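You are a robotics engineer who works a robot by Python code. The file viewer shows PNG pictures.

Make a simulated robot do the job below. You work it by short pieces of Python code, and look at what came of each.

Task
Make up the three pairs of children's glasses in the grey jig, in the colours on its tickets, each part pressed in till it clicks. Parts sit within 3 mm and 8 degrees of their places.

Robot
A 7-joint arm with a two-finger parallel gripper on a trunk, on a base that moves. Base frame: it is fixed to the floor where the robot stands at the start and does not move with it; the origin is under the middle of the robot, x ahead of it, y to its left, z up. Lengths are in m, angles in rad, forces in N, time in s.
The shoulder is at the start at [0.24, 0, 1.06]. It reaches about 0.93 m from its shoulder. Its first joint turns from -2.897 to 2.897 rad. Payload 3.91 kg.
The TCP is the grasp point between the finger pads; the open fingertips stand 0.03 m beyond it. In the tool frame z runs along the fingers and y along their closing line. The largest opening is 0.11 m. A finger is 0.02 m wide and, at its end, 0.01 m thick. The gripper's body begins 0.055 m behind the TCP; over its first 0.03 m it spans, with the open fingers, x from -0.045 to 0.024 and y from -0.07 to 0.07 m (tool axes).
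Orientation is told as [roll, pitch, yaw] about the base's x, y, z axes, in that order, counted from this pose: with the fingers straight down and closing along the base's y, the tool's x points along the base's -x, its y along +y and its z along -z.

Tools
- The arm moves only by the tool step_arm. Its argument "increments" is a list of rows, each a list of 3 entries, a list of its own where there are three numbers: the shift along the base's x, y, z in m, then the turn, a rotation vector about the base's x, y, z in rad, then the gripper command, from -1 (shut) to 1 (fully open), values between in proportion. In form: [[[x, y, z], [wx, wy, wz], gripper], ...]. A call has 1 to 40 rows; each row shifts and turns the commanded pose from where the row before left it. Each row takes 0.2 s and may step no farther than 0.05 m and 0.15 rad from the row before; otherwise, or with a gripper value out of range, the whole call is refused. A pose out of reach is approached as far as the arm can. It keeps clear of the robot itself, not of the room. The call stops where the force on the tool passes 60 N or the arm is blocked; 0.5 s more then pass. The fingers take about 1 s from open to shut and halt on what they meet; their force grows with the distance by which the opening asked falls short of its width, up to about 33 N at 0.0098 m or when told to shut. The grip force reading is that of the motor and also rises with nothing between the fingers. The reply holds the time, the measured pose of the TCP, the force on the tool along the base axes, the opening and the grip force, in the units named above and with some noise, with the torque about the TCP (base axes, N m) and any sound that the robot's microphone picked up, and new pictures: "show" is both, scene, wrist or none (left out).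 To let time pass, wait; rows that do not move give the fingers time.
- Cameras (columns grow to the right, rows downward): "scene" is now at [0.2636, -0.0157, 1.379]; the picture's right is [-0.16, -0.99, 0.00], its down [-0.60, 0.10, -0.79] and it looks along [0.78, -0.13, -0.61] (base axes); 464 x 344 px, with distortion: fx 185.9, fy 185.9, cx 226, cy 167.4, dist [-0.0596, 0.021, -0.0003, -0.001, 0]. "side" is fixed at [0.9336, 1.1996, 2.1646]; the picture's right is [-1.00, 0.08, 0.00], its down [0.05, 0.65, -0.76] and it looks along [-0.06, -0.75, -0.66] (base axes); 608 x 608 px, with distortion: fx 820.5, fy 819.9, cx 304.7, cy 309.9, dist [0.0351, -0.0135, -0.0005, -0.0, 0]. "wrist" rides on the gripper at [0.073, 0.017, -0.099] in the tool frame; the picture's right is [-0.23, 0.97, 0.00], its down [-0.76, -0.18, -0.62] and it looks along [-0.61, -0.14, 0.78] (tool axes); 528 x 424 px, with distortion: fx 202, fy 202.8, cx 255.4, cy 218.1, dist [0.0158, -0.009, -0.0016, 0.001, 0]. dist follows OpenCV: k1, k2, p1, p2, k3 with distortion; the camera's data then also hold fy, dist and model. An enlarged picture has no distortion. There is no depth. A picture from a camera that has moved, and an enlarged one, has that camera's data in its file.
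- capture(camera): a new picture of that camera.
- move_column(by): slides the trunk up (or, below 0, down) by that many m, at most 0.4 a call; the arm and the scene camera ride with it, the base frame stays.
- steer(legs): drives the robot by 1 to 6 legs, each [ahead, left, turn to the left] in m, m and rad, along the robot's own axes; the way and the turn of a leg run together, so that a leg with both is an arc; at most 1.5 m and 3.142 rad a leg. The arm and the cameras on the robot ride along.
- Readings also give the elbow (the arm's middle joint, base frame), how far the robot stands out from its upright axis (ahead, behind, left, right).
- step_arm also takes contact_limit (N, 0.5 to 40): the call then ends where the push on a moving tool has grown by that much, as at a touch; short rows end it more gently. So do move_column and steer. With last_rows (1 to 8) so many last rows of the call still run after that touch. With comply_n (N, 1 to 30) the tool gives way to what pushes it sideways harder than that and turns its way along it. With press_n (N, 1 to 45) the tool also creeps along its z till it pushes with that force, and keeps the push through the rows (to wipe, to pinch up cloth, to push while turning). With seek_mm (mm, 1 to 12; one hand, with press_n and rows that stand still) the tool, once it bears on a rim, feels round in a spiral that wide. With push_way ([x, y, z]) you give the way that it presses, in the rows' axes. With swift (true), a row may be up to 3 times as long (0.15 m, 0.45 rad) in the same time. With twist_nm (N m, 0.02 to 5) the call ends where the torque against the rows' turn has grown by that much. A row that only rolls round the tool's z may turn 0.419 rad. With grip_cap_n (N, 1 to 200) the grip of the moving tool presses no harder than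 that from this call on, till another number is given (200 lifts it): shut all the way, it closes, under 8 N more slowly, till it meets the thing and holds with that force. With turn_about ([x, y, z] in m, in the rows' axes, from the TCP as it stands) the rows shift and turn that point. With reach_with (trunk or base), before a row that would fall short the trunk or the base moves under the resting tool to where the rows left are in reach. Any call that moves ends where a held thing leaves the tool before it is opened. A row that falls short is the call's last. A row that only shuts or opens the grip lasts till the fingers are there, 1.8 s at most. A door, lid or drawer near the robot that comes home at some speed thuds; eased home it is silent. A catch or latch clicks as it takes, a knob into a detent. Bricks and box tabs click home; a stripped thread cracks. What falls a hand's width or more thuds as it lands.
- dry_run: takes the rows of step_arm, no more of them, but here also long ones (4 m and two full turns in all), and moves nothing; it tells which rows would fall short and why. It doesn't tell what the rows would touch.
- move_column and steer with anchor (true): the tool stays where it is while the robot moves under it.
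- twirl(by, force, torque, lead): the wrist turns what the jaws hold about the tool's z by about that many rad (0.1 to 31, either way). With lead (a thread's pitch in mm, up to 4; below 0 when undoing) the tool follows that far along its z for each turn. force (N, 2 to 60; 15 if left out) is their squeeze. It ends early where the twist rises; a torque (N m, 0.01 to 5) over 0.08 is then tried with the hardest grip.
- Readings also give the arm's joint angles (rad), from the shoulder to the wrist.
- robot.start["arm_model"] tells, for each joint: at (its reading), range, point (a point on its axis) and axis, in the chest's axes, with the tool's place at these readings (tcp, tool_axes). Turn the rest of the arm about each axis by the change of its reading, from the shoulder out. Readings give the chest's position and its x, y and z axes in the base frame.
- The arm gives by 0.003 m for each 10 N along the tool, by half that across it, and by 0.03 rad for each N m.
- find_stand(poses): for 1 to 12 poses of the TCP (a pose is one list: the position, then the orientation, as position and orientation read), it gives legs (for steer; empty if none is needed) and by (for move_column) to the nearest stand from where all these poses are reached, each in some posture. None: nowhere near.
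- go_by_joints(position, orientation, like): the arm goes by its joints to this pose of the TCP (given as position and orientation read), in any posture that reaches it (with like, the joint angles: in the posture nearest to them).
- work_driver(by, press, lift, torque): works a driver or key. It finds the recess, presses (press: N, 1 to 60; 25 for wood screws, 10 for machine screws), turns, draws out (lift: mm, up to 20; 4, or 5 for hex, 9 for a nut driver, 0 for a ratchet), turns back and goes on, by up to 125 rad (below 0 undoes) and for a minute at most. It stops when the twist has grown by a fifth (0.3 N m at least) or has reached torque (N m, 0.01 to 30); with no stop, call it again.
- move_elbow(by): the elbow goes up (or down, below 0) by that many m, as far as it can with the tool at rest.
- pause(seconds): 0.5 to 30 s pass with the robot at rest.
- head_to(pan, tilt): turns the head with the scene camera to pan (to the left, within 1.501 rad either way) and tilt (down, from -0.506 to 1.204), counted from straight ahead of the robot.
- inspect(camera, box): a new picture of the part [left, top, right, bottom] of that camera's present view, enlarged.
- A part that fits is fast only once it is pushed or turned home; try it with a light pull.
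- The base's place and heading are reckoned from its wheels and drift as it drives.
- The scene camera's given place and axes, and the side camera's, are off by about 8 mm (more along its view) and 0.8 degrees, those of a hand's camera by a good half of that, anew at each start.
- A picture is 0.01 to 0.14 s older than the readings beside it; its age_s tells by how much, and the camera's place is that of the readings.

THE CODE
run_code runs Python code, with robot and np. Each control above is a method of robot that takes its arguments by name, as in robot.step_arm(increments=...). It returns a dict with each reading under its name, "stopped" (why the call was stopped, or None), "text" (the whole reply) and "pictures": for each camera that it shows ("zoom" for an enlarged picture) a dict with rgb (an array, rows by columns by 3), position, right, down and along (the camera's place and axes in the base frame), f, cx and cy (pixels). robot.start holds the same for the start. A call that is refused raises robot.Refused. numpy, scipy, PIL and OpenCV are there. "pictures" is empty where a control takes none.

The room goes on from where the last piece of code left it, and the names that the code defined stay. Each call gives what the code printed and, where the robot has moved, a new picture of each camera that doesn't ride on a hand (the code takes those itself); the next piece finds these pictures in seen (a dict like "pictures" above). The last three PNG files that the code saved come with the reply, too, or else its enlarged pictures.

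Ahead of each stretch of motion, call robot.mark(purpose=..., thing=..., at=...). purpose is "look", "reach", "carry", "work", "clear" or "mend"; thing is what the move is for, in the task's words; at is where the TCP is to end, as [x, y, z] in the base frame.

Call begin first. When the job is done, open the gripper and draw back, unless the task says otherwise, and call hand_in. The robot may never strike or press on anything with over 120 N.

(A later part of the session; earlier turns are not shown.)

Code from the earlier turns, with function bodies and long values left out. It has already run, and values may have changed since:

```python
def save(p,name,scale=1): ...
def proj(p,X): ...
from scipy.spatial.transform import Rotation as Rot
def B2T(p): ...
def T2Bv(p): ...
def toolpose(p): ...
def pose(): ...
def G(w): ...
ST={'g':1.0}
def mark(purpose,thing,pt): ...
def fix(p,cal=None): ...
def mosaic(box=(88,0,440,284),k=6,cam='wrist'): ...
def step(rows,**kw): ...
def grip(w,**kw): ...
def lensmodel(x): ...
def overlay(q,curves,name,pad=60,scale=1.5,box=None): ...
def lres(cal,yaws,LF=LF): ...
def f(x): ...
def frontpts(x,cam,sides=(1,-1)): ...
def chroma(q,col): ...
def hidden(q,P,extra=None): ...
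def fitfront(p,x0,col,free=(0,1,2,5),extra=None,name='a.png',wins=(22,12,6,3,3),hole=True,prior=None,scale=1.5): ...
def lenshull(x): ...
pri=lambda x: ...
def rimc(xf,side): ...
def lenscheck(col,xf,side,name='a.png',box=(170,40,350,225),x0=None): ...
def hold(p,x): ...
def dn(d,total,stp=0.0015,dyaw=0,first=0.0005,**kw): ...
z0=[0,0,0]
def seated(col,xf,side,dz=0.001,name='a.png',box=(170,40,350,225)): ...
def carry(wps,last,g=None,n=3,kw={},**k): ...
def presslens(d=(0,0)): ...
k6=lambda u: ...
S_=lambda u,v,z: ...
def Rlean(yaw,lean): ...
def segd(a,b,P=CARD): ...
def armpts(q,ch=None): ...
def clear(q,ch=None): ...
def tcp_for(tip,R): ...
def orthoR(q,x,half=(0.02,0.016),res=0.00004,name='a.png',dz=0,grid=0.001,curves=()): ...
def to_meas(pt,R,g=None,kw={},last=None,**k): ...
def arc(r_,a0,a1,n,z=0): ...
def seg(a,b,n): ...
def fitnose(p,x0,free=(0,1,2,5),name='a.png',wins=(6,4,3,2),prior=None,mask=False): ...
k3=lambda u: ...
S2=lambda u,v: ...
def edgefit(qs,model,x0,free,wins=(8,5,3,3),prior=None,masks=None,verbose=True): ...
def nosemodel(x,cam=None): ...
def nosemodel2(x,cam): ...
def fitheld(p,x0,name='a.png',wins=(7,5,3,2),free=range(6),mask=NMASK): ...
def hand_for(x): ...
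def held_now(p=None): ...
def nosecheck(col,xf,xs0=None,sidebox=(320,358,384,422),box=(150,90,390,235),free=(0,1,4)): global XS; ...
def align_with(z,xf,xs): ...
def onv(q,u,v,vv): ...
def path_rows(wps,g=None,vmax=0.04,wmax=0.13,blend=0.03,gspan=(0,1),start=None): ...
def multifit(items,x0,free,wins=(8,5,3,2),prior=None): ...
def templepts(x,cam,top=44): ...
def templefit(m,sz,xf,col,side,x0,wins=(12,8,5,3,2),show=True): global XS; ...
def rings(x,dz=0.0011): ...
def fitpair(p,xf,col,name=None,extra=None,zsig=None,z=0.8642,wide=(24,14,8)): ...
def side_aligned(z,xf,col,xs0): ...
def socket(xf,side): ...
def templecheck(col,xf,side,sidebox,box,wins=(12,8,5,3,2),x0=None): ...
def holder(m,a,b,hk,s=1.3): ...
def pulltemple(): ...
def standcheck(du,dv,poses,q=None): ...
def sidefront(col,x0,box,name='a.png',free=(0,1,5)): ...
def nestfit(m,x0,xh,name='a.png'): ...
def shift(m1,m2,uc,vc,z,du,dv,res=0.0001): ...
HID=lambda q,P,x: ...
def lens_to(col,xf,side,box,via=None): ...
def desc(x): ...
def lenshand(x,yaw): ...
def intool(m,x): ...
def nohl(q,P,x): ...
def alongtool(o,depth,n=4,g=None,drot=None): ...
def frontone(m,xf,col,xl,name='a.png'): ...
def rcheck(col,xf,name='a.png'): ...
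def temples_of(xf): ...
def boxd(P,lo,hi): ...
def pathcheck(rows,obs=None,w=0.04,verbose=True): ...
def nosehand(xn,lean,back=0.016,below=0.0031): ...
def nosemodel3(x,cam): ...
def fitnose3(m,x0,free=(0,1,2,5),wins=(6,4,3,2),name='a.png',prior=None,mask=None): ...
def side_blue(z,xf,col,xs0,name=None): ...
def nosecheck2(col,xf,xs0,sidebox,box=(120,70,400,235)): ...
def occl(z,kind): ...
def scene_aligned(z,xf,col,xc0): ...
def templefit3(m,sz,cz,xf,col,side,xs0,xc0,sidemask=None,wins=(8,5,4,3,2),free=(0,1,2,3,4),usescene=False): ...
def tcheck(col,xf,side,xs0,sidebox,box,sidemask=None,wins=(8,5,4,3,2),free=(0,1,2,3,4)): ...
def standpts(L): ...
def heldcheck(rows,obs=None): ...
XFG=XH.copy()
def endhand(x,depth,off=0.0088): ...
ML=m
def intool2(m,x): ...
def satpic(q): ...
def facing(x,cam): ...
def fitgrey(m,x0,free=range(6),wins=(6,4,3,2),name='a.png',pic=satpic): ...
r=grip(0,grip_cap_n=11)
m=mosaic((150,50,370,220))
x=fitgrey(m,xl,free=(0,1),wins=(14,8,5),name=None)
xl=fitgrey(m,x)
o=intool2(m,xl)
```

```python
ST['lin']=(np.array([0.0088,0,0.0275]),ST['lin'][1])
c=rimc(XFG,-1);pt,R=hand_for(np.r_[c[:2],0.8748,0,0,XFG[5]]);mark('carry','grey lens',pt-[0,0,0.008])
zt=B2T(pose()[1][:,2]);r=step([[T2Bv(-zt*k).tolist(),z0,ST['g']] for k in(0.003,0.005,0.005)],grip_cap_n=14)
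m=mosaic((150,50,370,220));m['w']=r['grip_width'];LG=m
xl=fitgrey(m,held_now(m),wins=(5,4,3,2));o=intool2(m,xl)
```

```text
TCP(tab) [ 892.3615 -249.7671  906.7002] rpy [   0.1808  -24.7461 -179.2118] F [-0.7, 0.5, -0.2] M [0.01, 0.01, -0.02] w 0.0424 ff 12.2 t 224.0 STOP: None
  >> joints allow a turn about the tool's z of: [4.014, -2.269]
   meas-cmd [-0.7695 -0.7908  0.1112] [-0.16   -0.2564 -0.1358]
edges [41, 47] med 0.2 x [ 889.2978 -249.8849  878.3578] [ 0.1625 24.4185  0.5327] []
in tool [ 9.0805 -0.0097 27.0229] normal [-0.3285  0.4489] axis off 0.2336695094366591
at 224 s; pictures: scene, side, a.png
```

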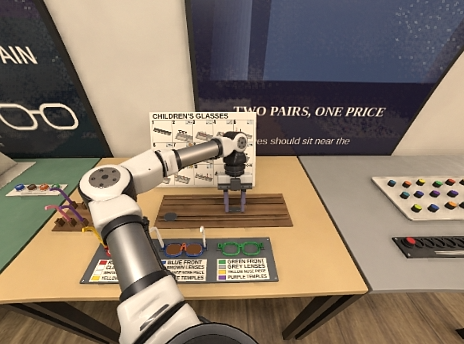

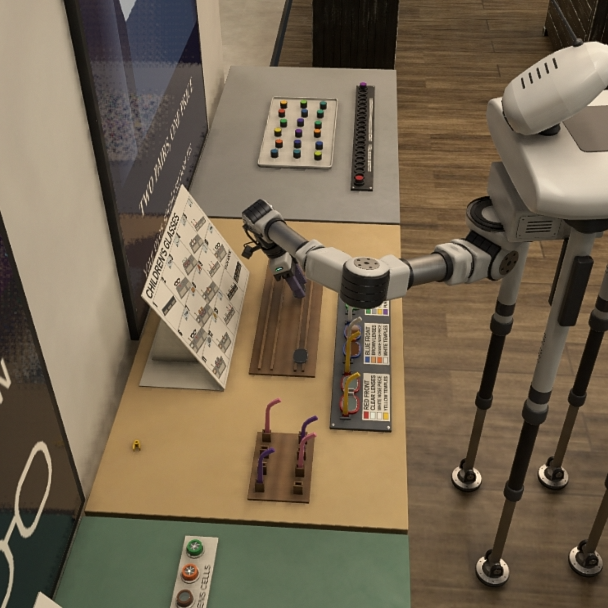

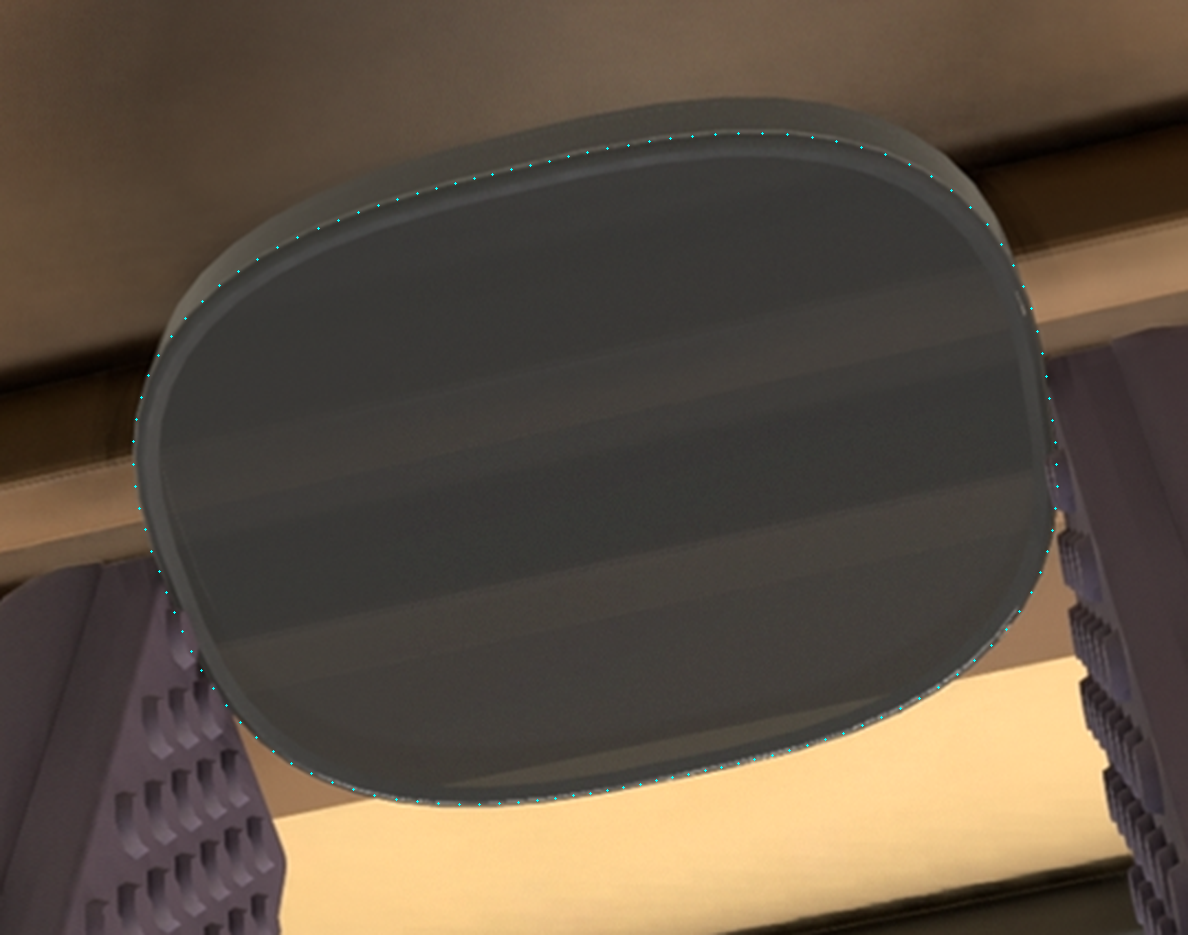

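```python
hold(LG,xl);ST['lin']=(np.array([0.00895,0,0.02725]),ST['lin'][1])
pt,R=hand_for(np.r_[c[:2],0.8758,0,0,XFG[5]]);p0=B2T(ST['cmd'][0])
WP=[(p0+[-0.005,-0.004,0.012],ST['cmd'][1]),(pt+[0.015,0,0.018],R),(pt+[0,0,0.007],R)]
rows=path_rows([(T2Bv(a),b) for a,b in WP],None,start=ST['cmd'],blend=0.02);pathcheck(rows,w=0.043)
r=carry(WP,[0,0,-0.007],blend=0.02,vmax=0.033,wmax=0.11)
def gcheck(xf,side,box=(70,50,380,215),name='a.png',hole=True):
    m=mosaic(box);m['w']=ST['r']['grip_width'];q=fix(m);xl=held_now(m);cam=B2T(q['position']);ex=lenshull(xl)
    K=frontpts(xf,cam)[2]&(np.ones(400,bool) if hole is True else hole)
    inpic=lambda P:(lambda uv:(uv>20).all(1)&(uv[:,0]<q['rgb'].shape[1]-20)&(uv[:,1]<q['rgb'].shape[0]-25))(proj(q,T2Bv(P)))
    it=(chroma(q,'g'),lambda x:frontpts(x,cam)[:2],lambda P:K&~hidden(q,P,ex)&inpic(P))
    x=multifit([it],xf,[0,1],wins=(20,10,6));x=multifit([it],x,[0,1,2,5],wins=(5,3,2),prior=lambda x:[(x[2]-0.864)/0.001]);P=frontpts(x,cam)[0]
    if name: overlay(q,[P[it[2](P)],lensmodel(xl)[0]],name,scale=1.3)
    d=rimc(x,side)-xl[:3];dy=(np.degrees(x[5]-xl[5])+90)%180-90;print('rim-lens',d*1000,'dyaw',dy,'tilt',np.degrees(xl[3:5]));return x,xl,d,dy
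XFG,xl,d,dy=gcheck(XFG,-1)
```

```text
card {'cam': (0.039, 0)}
red {}
stand {}
blue {'body': (0.059, 3)}
rows 7 ik err 0.0 q end [-46. 108.  85. 140.  74.  79. -85.]
TCP(tab) [ 742.7329 -293.5917  902.6762] rpy [   0.2863   -0.4376 -179.2608] F [-0.5, -0.2, 0.1] M [0.01, -0.01, -0.01] w 0.0424 ff 12.8 t 226.4 STOP: None
  >> joints allow a turn about the tool's z of: [4.538, -1.571]
   meas-cmd [-0.5956 -0.6758 -0.4238] [ 0.1611  0.1113 -0.1166]
edges [165] med 0.64 x [ 752.9808 -263.6665  864.2   ] [0.     0.     0.6236] []
edges [162] med 0.46 x [ 752.8385 -263.5051  863.8908] [0.     0.     0.4778] []
rim-lens [  1.6115   0.311  -11.4682] dyaw -0.029342785022862472 tilt [0.1622 0.1097]
at 226 s; pictures: scene, side, a.png
```

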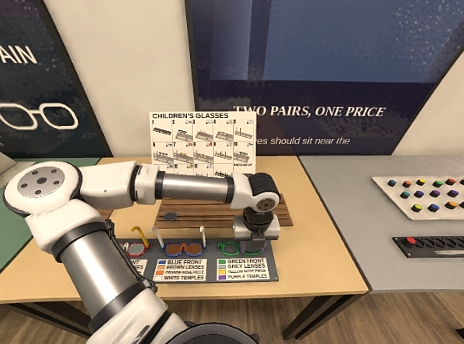

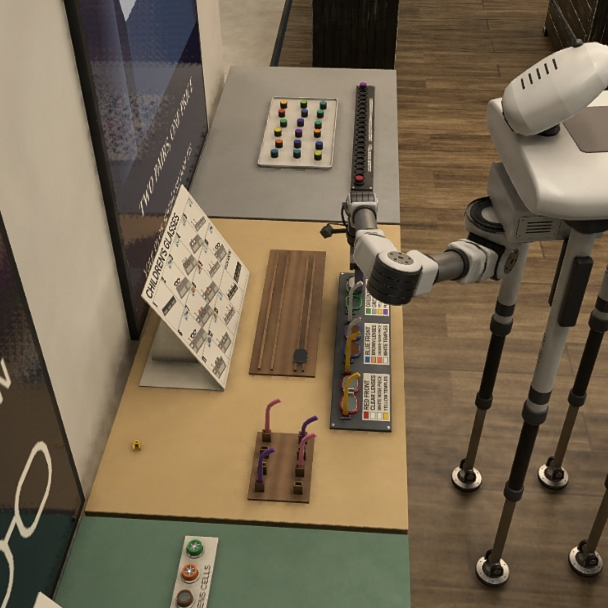

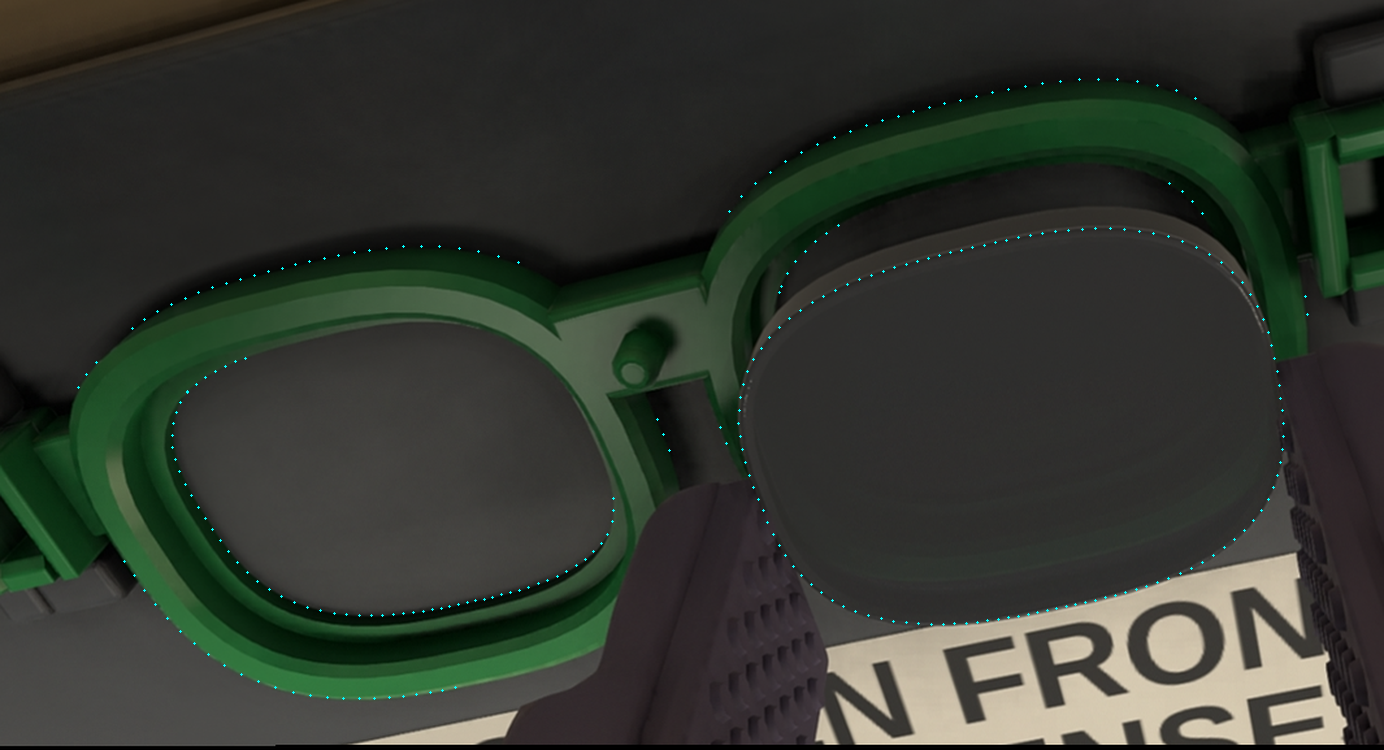

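```python
r=dn([0.0014,0.0003],0.0038,stp=.0016,first=.001,contact_limit=3)
XFG,xl,d,dy=gcheck(XFG,-1,box=(70,50,400,215))
```

```text
TCP(tab) [ 744.7138 -292.5723  900.1785] rpy [   0.3397   -0.3736 -179.2841] F [-1.1, -0.3, -0.2] M [-0.02, 0.0, -0.01] w 0.0424 ff 12.2 t 227.3 STOP: None
  >> joints allow a turn about the tool's z of: [4.538, -1.571]
   meas-cmd [-0.0146  0.0437  0.8785] [ 0.1086  0.0467 -0.1395]
edges [123] med 0.48 x [ 753.3985 -262.2771  863.8908] [0.     0.     0.4778] []
edges [120] med 0.48 x [ 753.4705 -262.419   864.1199] [0.     0.     0.4411] []
rim-lens [ 0.2126  0.406  -8.7513] dyaw -0.04299422583456192 tilt [0.109  0.0456]
at 227 s; pictures: scene, side, a.png
```

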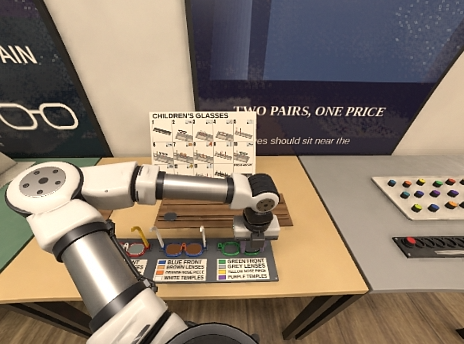

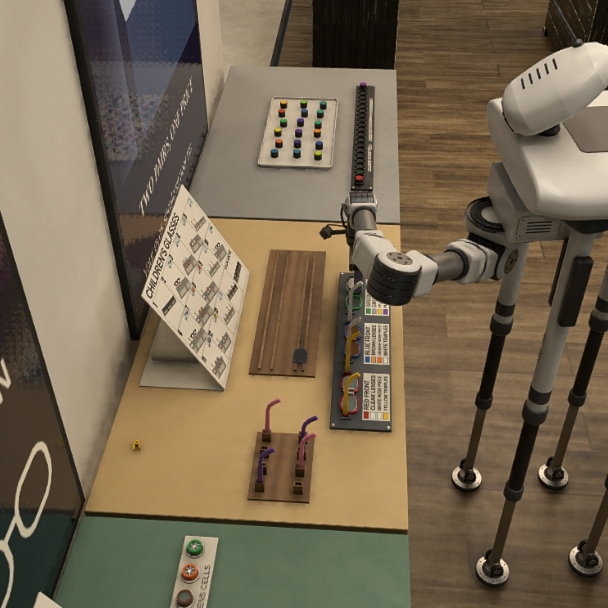

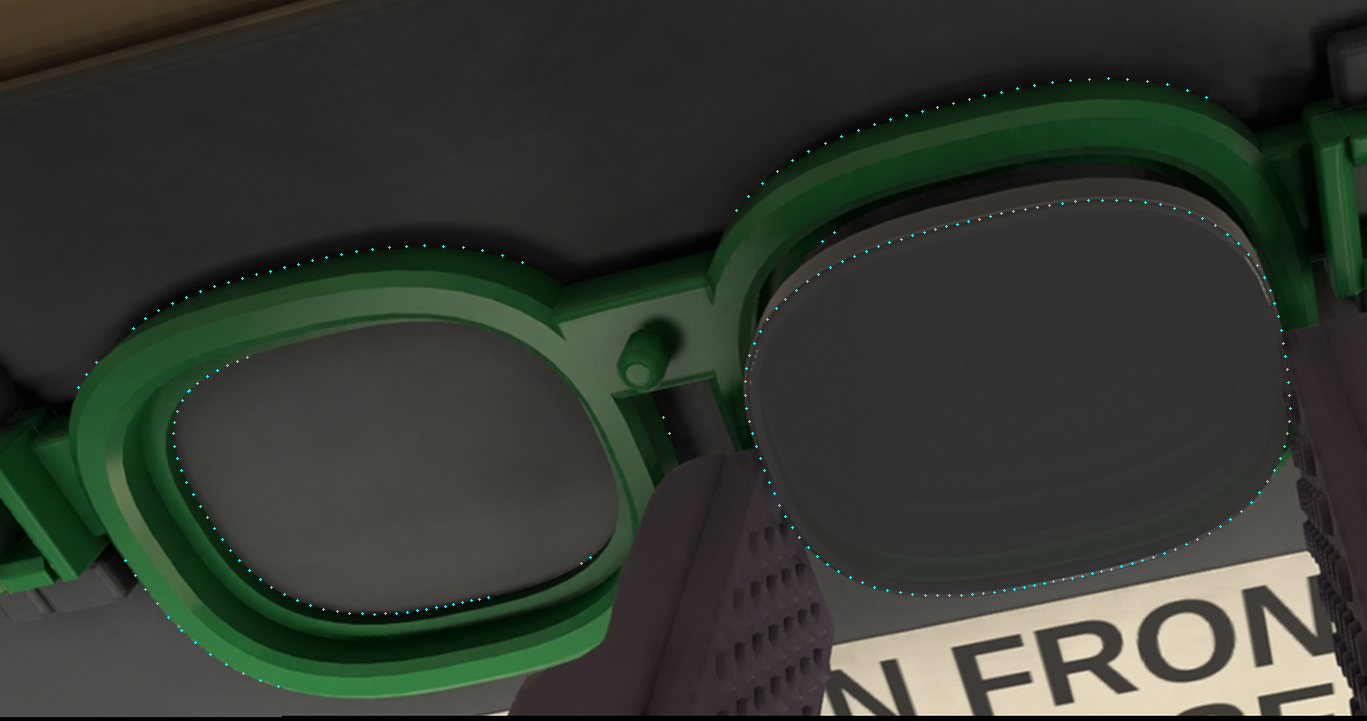

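```python
r=dn([0.0,0.0003],0.008,stp=.0014,first=.0008,contact_limit=3)
XFG,xl,d,dy=gcheck(XFG,-1,box=(70,50,400,215))
```

```text
TCP(tab) [ 744.8222 -292.5241  894.9679] rpy [   0.3593   -0.4475 -179.1621] F [0.7, -0.2, 0.2] M [0.04, -0.01, 0.03] w 0.0424 ff 12.1 t 229.1 STOP: stopped in row 6: the force on the tool changed by as much as was asked; the commanded pose now lies on the row's line, as far along as the tool got
  >> joints allow a turn about the tool's z of: [4.538, -1.571]
  >> stopped in row 6: the force on the tool changed by as much as was asked; the commanded pose now lies on the row's line, as far along as the tool got
   meas-cmd [0. 0. 0.] [0. 0. 0.]
edges [137] med 0.71 x [ 753.1561 -262.8604  864.1199] [0.     0.     0.4411] []
edges [135] med 0.47 x [ 753.3645 -263.1756  864.6381] [0.     0.     0.5667] []
rim-lens [ 0.0986 -0.4069 -3.0113] dyaw -0.03954178143753495 tilt [0.0891 0.1194]
at 229 s; pictures: scene, side, a.png
```

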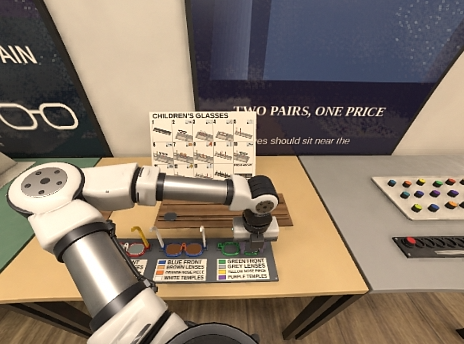

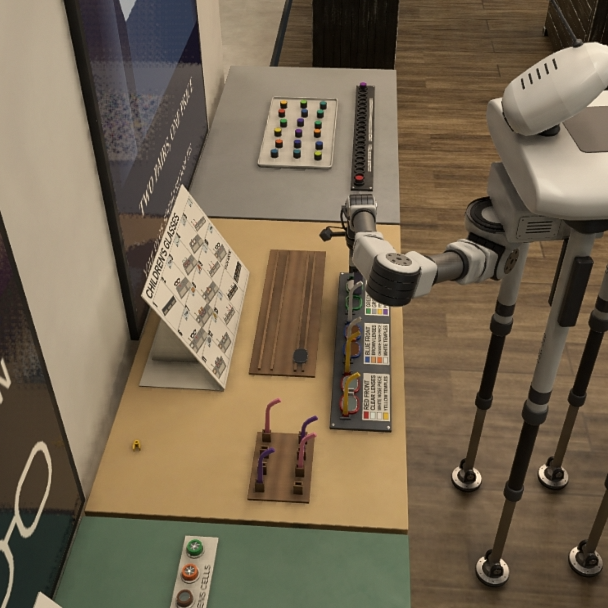

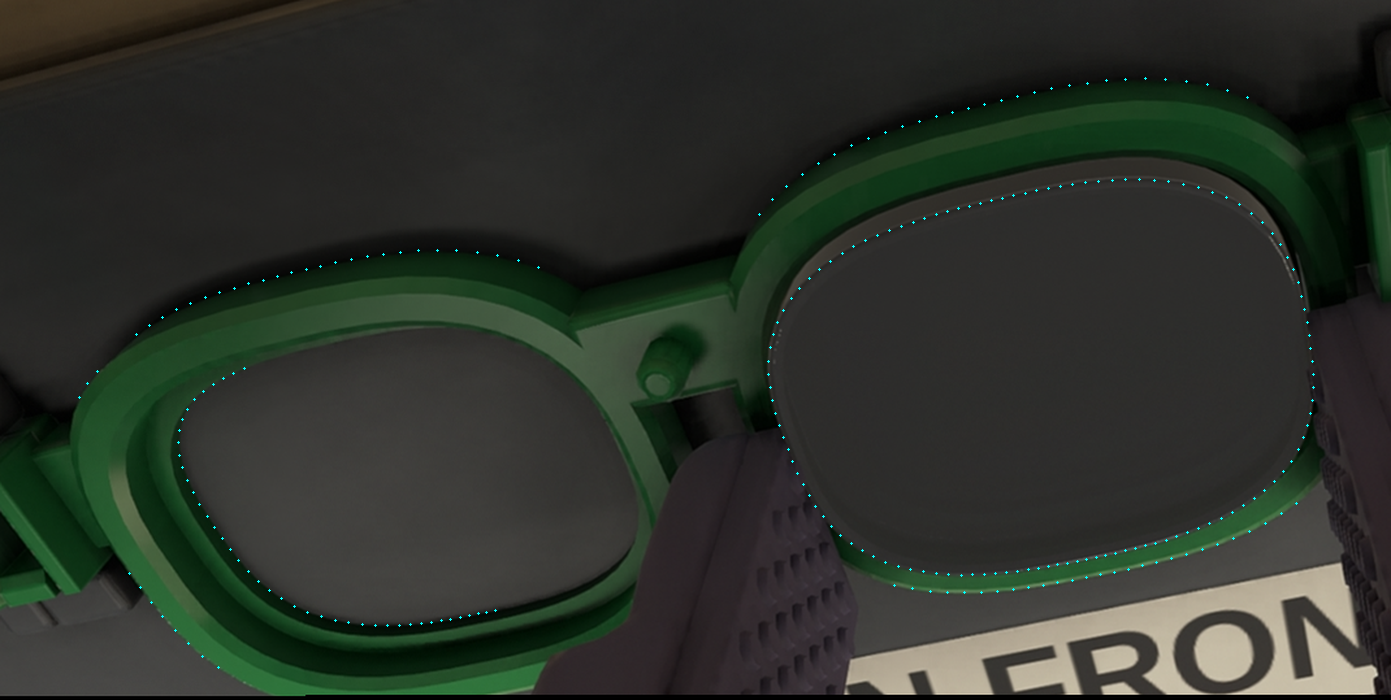

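```python
mark('work','grey lens',np.r_[rimc(XFG,-1)[:2],0.895])
step([[z0,z0,G(0.047)],[[0,0,0.004],z0,G(0.047)],[[0,0,0.004],z0,G(0.047)],[T2Bv([0.0045,-0.0002,0]).tolist(),z0,G(0.003)],[T2Bv([0.0044,-0.0002,0]).tolist(),z0,G(0.003)],[z0,z0,G(0.003)]],grip_cap_n=200)
m=mosaic((70,50,400,215));m['w']=ST['r']['grip_width'];save(m,'a.png',0.7)
```

```text
TCP(tab) [ 753.5585 -292.8311  902.2124] rpy [   0.2959   -0.3901 -179.3556] F [0.9, -0.8, -0.1] M [-0.02, 0.0, 0.01] w 0.0036 ff 0.1 t 230.7 STOP: None
  >> joints allow a turn about the tool's z of: [4.538, -1.571]
   meas-cmd [-0.1637  0.093  -0.7555] [ 0.0641 -0.0565 -0.1939]
at 231 s; pictures: scene, side, a.png
```

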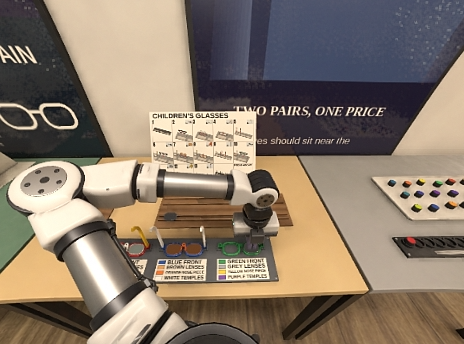

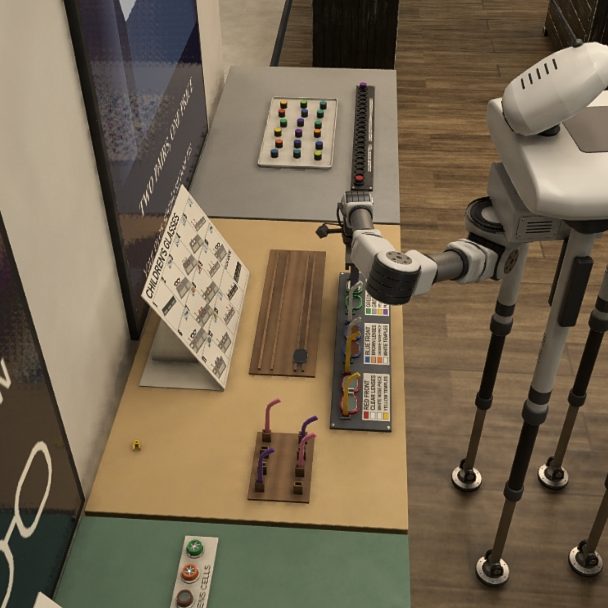

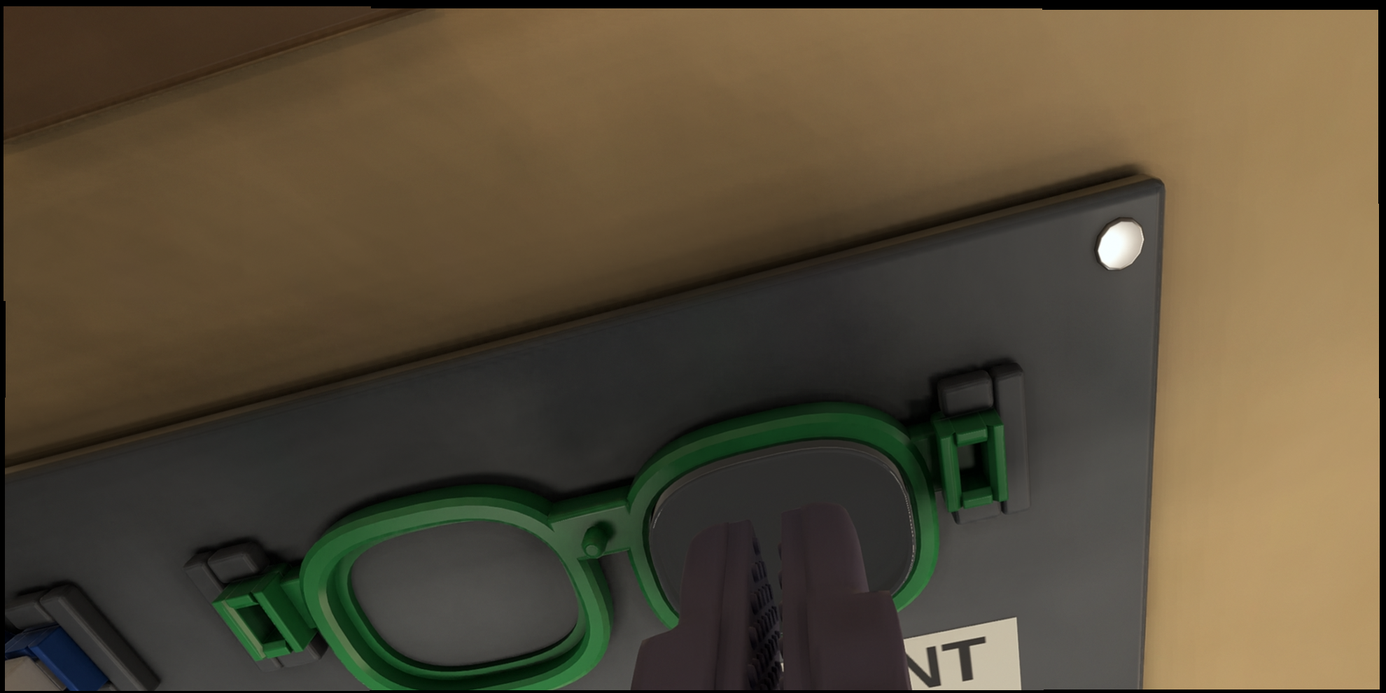

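```python
r=step([[[0,0,-0.0022],z0,G(0.003)]]*8,contact_limit=20)
m=mosaic((70,50,400,215));m['w']=ST['r']['grip_width'];save(m,'a.png',0.7)
p0=B2T(ST['cmd'][0]);R9=Rlean(90,0)
WP=[(p0+[0.004,0,0.026],ST['cmd'][1]),([0.855,-0.22,0.925],Rlean(140,0)),([0.8663,-0.0295,0.920],R9)]
rows=path_rows([(T2Bv(a),b) for a,b in WP+[([0.8663,-0.0295,0.8958],R9)]],None,start=ST['cmd'],blend=0.03);pathcheck(rows,w=0.042)
```

```text
TCP(tab) [ 752.8983 -292.6509  895.7082] rpy [   0.2486   -0.2983 -179.3667] F [-0.2, 1.0, 4.6] M [0.01, 0.0, 0.01] w 0.0036 ff 0.1 t 232.8 STOP: stopped in row 8: the force on the tool changed by as much as was asked; the commanded pose now lies on the row's line, as far along as the tool got
  >> joints allow a turn about the tool's z of: [4.538, -1.571]
  >> heard: snap
  >> stopped in row 8: the force on the tool changed by as much as was asked; the commanded pose now lies on the row's line, as far along as the tool got
   meas-cmd [0. 0. 0.] [0. 0. 0.]
card {}
red {'body': (0.04, 14), 'fore': (0.055, 15), 'elb': (0.05, 15)}
stand {}
blue {'body': (0.028, 9)}
rows 16 ik err 0.0 q end [-71.  94.  86. 114.  84.  92.  55.]
at 233 s; pictures: scene, side, a.png
```

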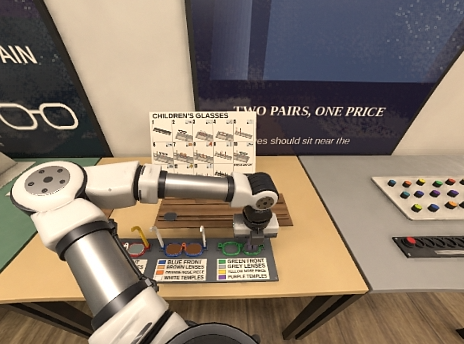

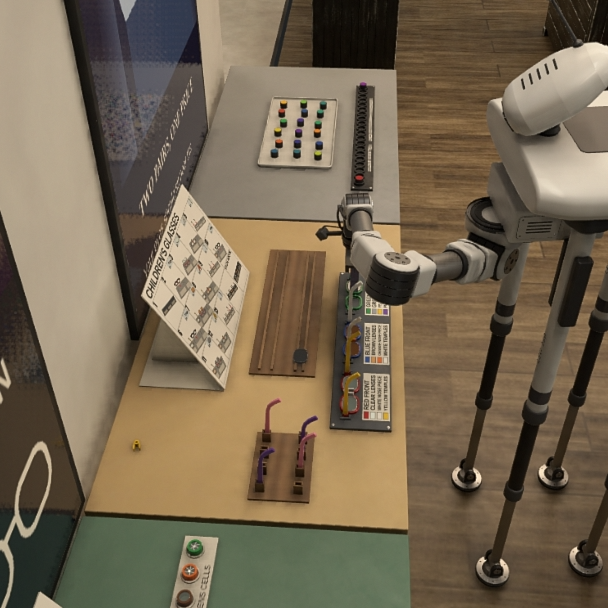

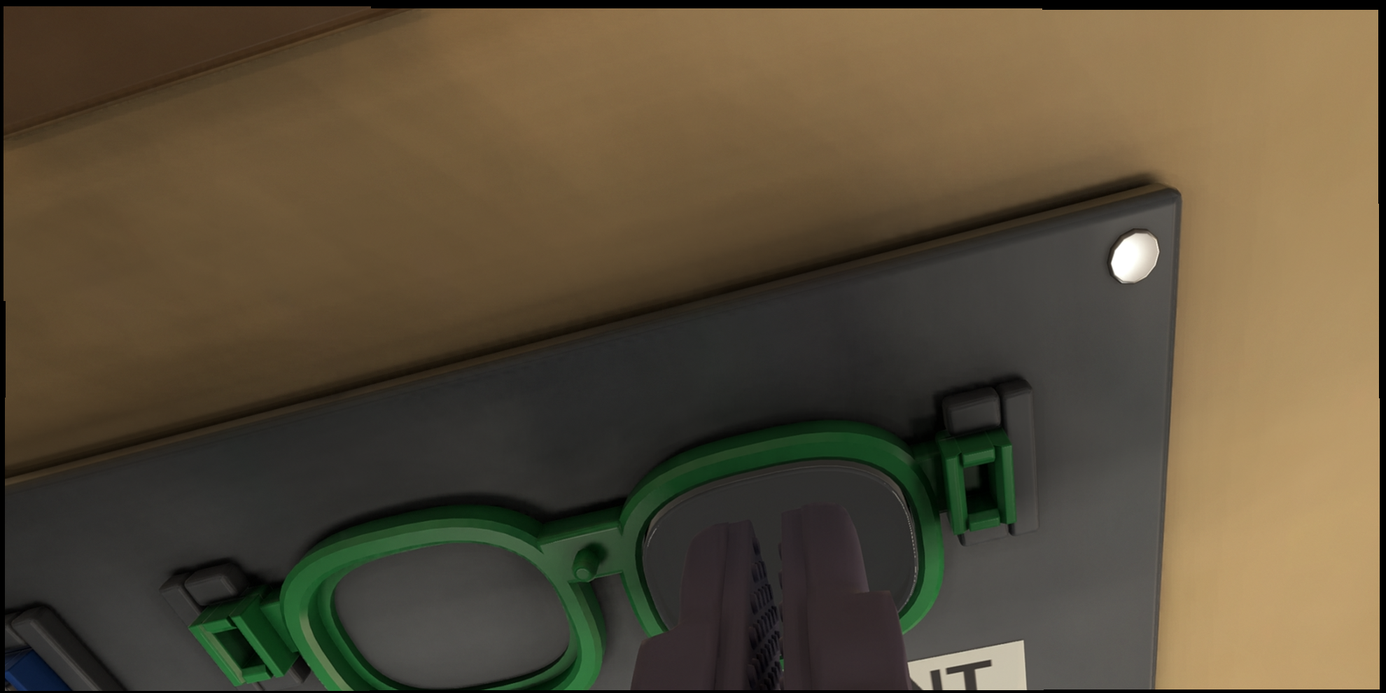

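```python
WP[1]=([0.862,-0.225,0.925],Rlean(140,0))
mark('reach','grey lens',[0.8663,-0.0295,0.8958])
r=carry(WP,[0,0,-0.008],G(0.042),n=2,gspan=(0.2,1),blend=0.03);print('elbow',B2T(np.array(r['elbow'])))
m=mosaic((160,20,360,215));m['w']=r['grip_width'];ML=m
x=fitgrey(m,[0.8663,-0.0295,0.868,0,0,0],free=(0,1,5),wins=(30,18,10,5),name=None);xl=fitgrey(m,x,free=(0,1,2,5));o=xl[:3]-B2T(toolpose(m)[0]);print(o*1000)
```

```text
TCP(tab) [866.3929 -29.7016 910.0752] rpy [ 0.2571 -0.1183 90.0148] F [-0.2, 0.4, 0.0] M [-0.02, -0.01, 0.03] w 0.0422 ff 0.0 t 236.7 STOP: None
  >> joints allow a turn about the tool's z of: [1.92, -4.014]
   meas-cmd [ 0.0929 -0.2016 -1.9248] [0.1183 0.2572 0.0151]
elbow [0.5531 0.1442 1.1   ]
edges [26, 81] med 0.93 x [866.0545 -30.1373 868.    ] [ 0.      0.     -0.5854] []
edges [26, 81] med 0.04 x [866.2825 -29.2711 866.5746] [0.     0.     0.5805] []
[ -0.1104   0.4305 -43.5007]
at 237 s; pictures: scene, side, a.png
```

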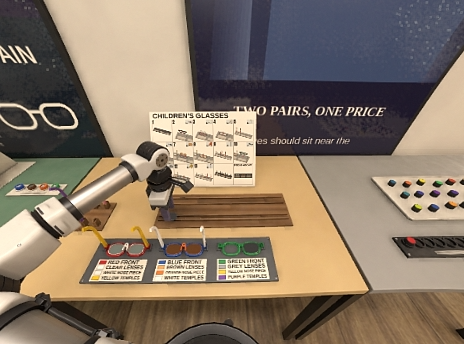

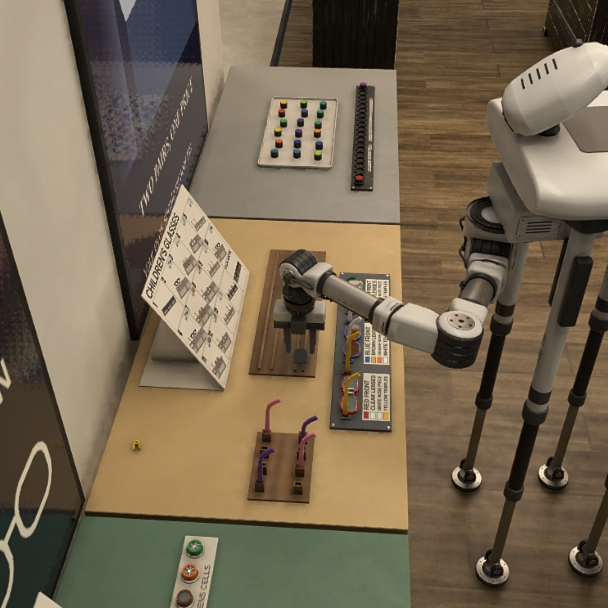

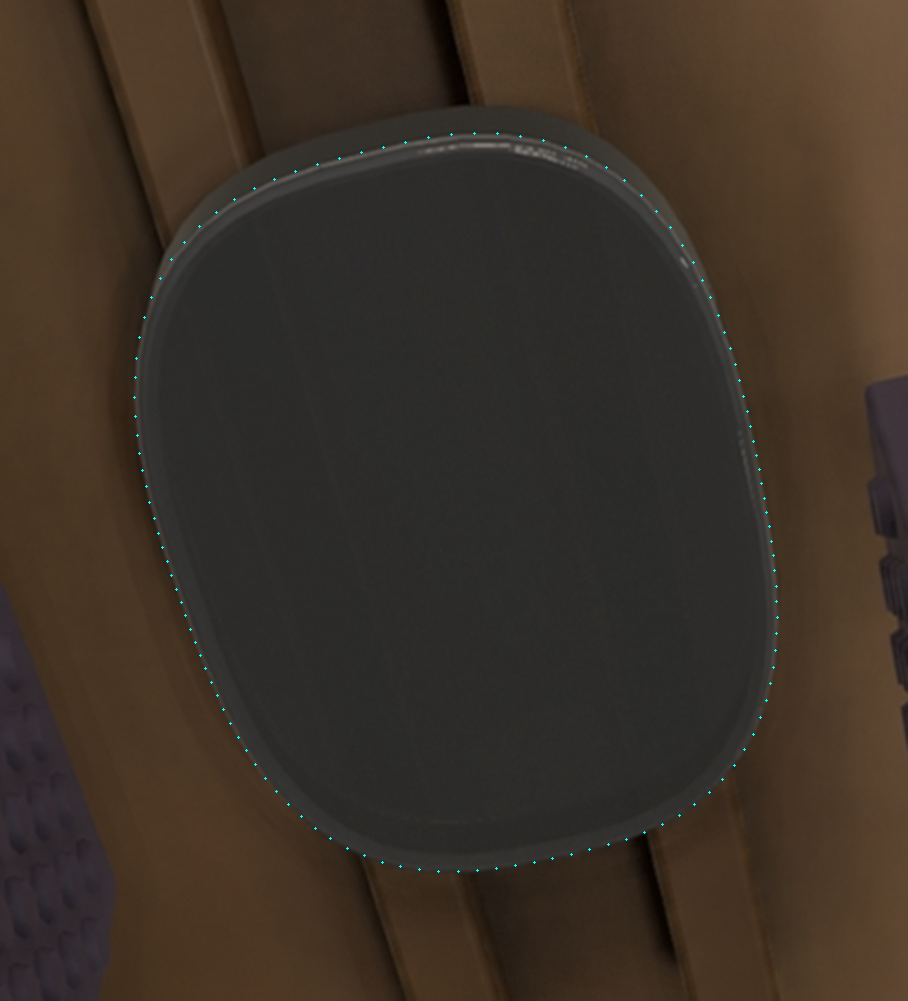

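```python
r=dn(o[:2],0.0158,stp=0.004,first=0.004,dyaw=0.5)
m=mosaic((160,30,360,225));m['w']=r['grip_width']
x=fitgrey(m,xl,free=(0,1),wins=(16,8,5),name=None);xl=fitgrey(m,x,free=(0,1,2,5),name=None);o=xl[:3]-B2T(toolpose(m)[0]);print(o*1000)
if abs(o[2]+0.0277)<0.0006:
    r=grip(0,grip_cap_n=14)
    m=mosaic((160,30,360,225));m['w']=r['grip_width']
    x=fitgrey(m,xl,free=(0,1,5),wins=(10,6,4,3));x[2]=xl[2];xl=x;print((xl[:3]-B2T(toolpose(m)[0]))*1000);hold(m,xl)
    c=rimc(XFG,1);pt,R=hand_for(np.r_[c[:2],0.8755,0,0,XFG[5]]);p0=B2T(ST['cmd'][0])
    WP=[(p0+[0,0,0.022],ST['cmd'][1]),([0.862,-0.238,0.92],R),(pt+[0.02,-0.002,0.016],R),(pt+[0,0,0.007],R)]
    rows=path_rows([(T2Bv(a),b) for a,b in WP+[(pt-[0,0,0.009],R)]],None,start=ST['cmd'],blend=0.035);pathcheck(rows,w=0.032)
```

```text
TCP(tab) [865.2527 -28.7219 895.8849] rpy [ 0.3491 -0.0684 90.4375] F [0.2, -0.4, 0.1] M [0.01, -0.01, 0.0] w 0.0422 ff 0.2 t 237.7 STOP: None
  >> joints allow a turn about the tool's z of: [1.92, -4.014]
   meas-cmd [-0.9369  0.3476 -0.3151] [ 0.0656  0.3497 -0.0623]
edges [19, 79] med 0.53 x [865.6016 -27.4285 866.5746] [0.     0.     0.5805] []
edges [28, 80] med 0.32 x [865.3262 -28.6935 868.0958] [0.     0.     0.5351] []
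[  0.0735   0.0285 -27.7891]
TCP(tab) [865.1665 -28.7296 895.892 ] rpy [ 0.3414 -0.0723 90.4379] F [0.1, 0.5, -0.2] M [-0.03, -0.01, 0.03] w 0.0318 ff 12.1 t 239.1 STOP: None
  >> mean force: [-0.13, 0.05, 0.0]
  >> joints allow a turn about the tool's z of: [1.92, -4.014]
   meas-cmd [-1.0231  0.34   -0.308 ] [ 0.0695  0.342  -0.0619]
edges [26, 34] med 0.59 x [864.9445 -28.5096 868.0958] [0.    0.    0.317] []
[ -0.2219   0.22   -27.7962]
card {}
red {'body': (0.04, 0), 'elb': (0.048, 10)}
stand {}
blue {'body': (0.031, 9), 'wrist': (0.025, 10), 'fore': (0.053, 10), 'elb': (0.052, 10)}
rows 11 ik err 0.0 q end [-56.  97.  85. 141.  81.  88.  13.]
at 239 s; pictures: scene, side, a.png
```

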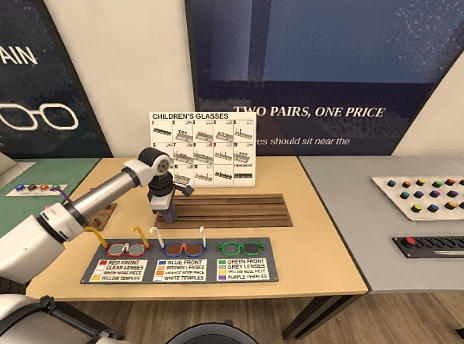

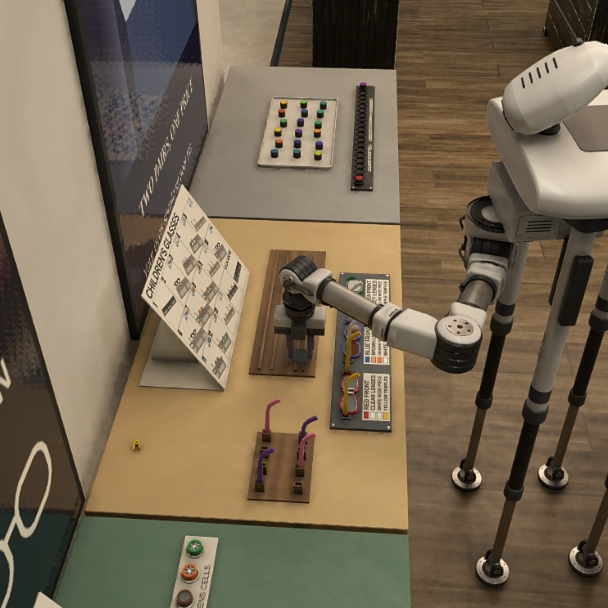

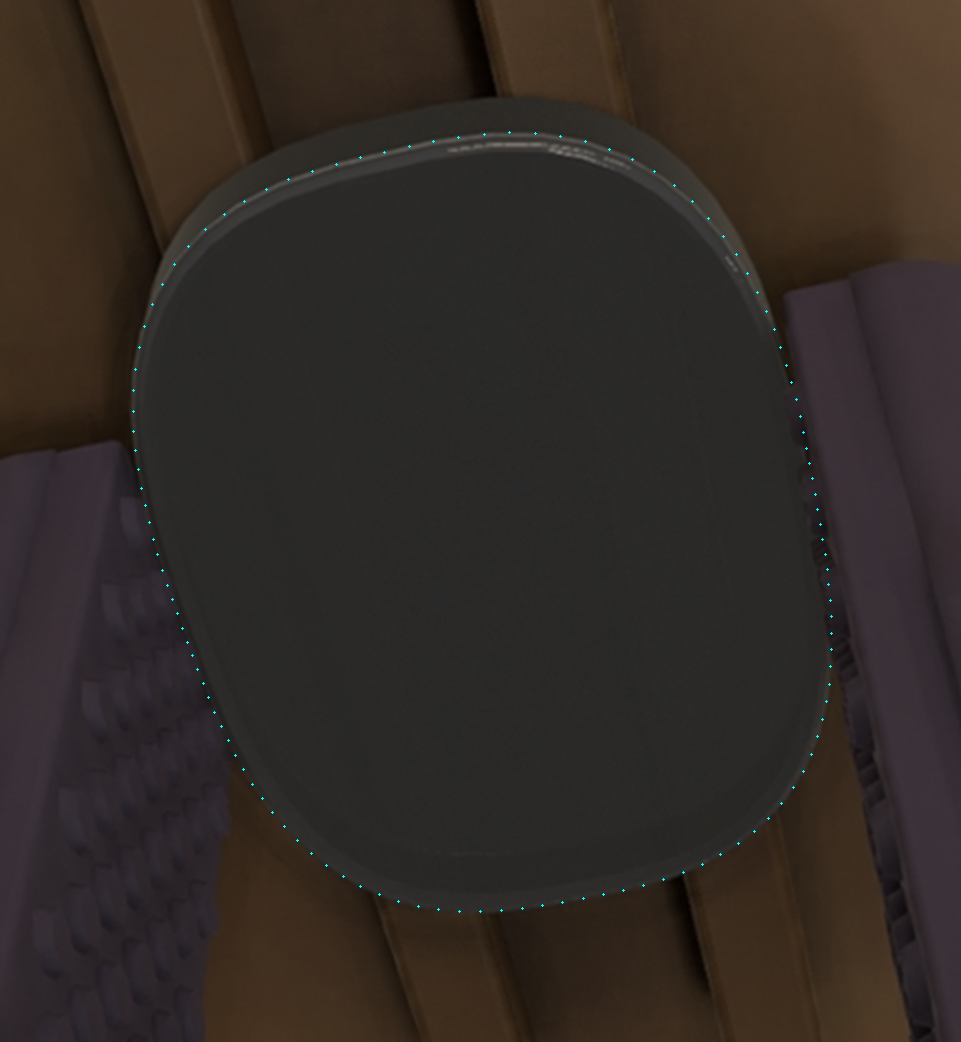

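```python
ST['lin']=(ST['lin'][0]*[1,0,1],ST['lin'][1])
mark('carry','grey lens',pt-[0,0,0.009])
r=carry(WP,[0,0,-0.007],blend=0.035)
HL=np.r_[np.ones(300,bool),np.zeros(100,bool)]
XFG,xl,d,dy=gcheck(XFG,1,box=(170,20,350,225),hole=HL)
```

```text
TCP(tab) [ 753.0148 -233.5358  903.0604] rpy [ 0.8977  0.0659 90.973 ] F [0.5, 0.2, -0.6] M [-0.01, -0.01, -0.02] w 0.0317 ff 12.0 t 242.1 STOP: None
  >> joints allow a turn about the tool's z of: [2.793, -3.316]
   meas-cmd [-0.2778  0.0604 -0.2358] [-0.1462  0.5542  0.2854]
edges [106] med 0.85 x [ 751.7094 -263.841   864.6381] [0.     0.     0.5667] []
edges [107] med 0.24 x [ 751.768  -263.5828  863.5746] [0.     0.     0.4449] []
rim-lens [ -1.0401  -0.3952 -11.6918] dyaw -0.40657406935322626 tilt [-0.1393  0.556 ]
at 242 s; pictures: scene, side, a.png
```

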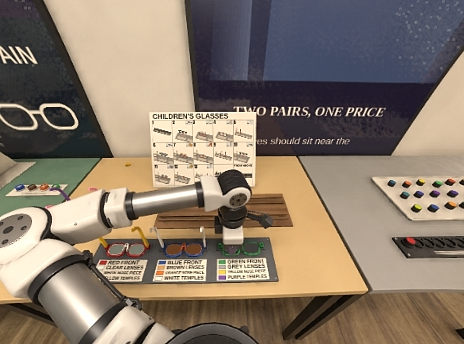

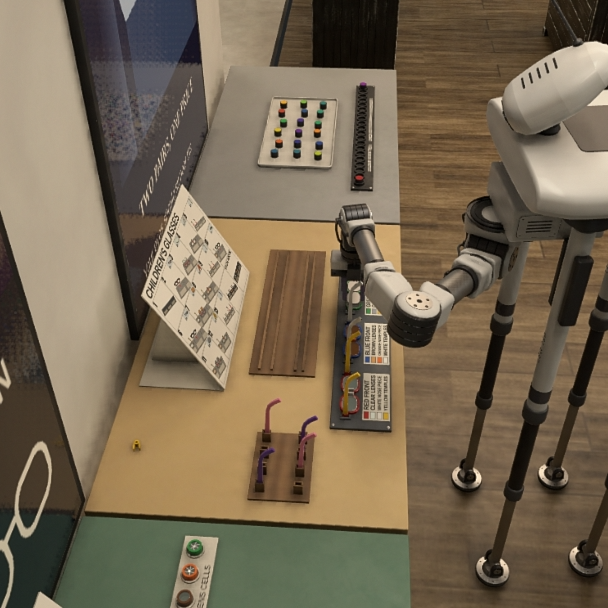

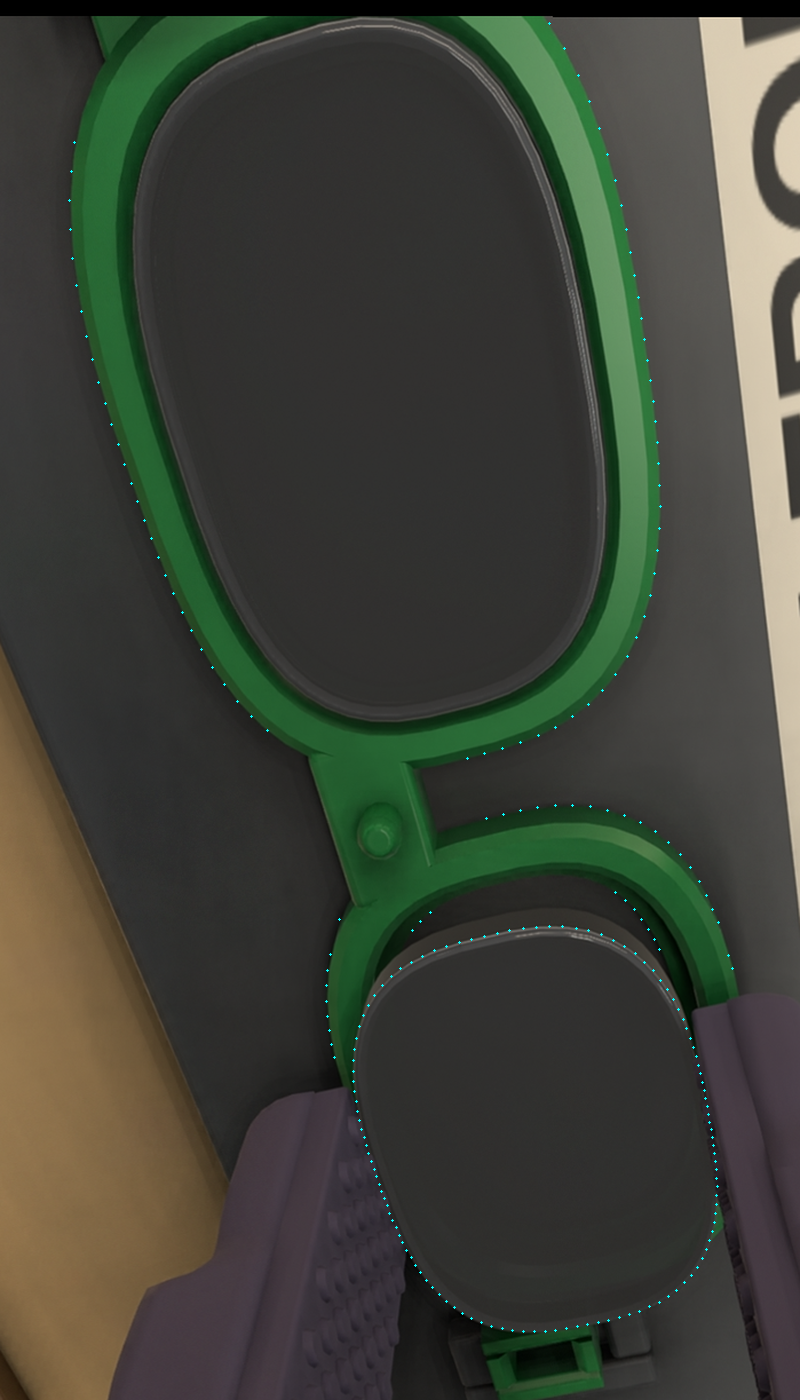

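```python
r=dn([-0.0009,-0.0002],0.0115,stp=.0018,first=.0012,dyaw=-0.3,contact_limit=3.5)
XFG,xl,d,dy=gcheck(XFG,1,box=(170,20,350,225),hole=HL)
```

```text
TCP(tab) [ 752.4099 -234.3026  894.5685] rpy [ 0.779   0.085  90.4901] F [-1.0, 0.3, 0.9] M [0.06, 0.0, 0.01] w 0.0317 ff 11.2 t 244.2 STOP: stopped in row 7: the force on the tool changed by as much as was asked; the commanded pose now lies on the row's line, as far along as the tool got
  >> joints allow a turn about the tool's z of: [2.793, -3.316]
  >> stopped in row 7: the force on the tool changed by as much as was asked; the commanded pose now lies on the row's line, as far along as the tool got
   meas-cmd [0. 0. 0.] [0. 0. 0.]
edges [103] med 0.93 x [ 752.0371 -263.6571  863.5746] [0.     0.     0.4449] []
edges [100] med 0.21 x [ 751.9813 -263.8126  864.1699] [0.     0.     0.4876] []
rim-lens [-0.3031  0.1468 -2.6036] dyaw 0.11896572418017115 tilt [-0.1582  0.4373]
at 244 s; pictures: scene, side, a.png
```

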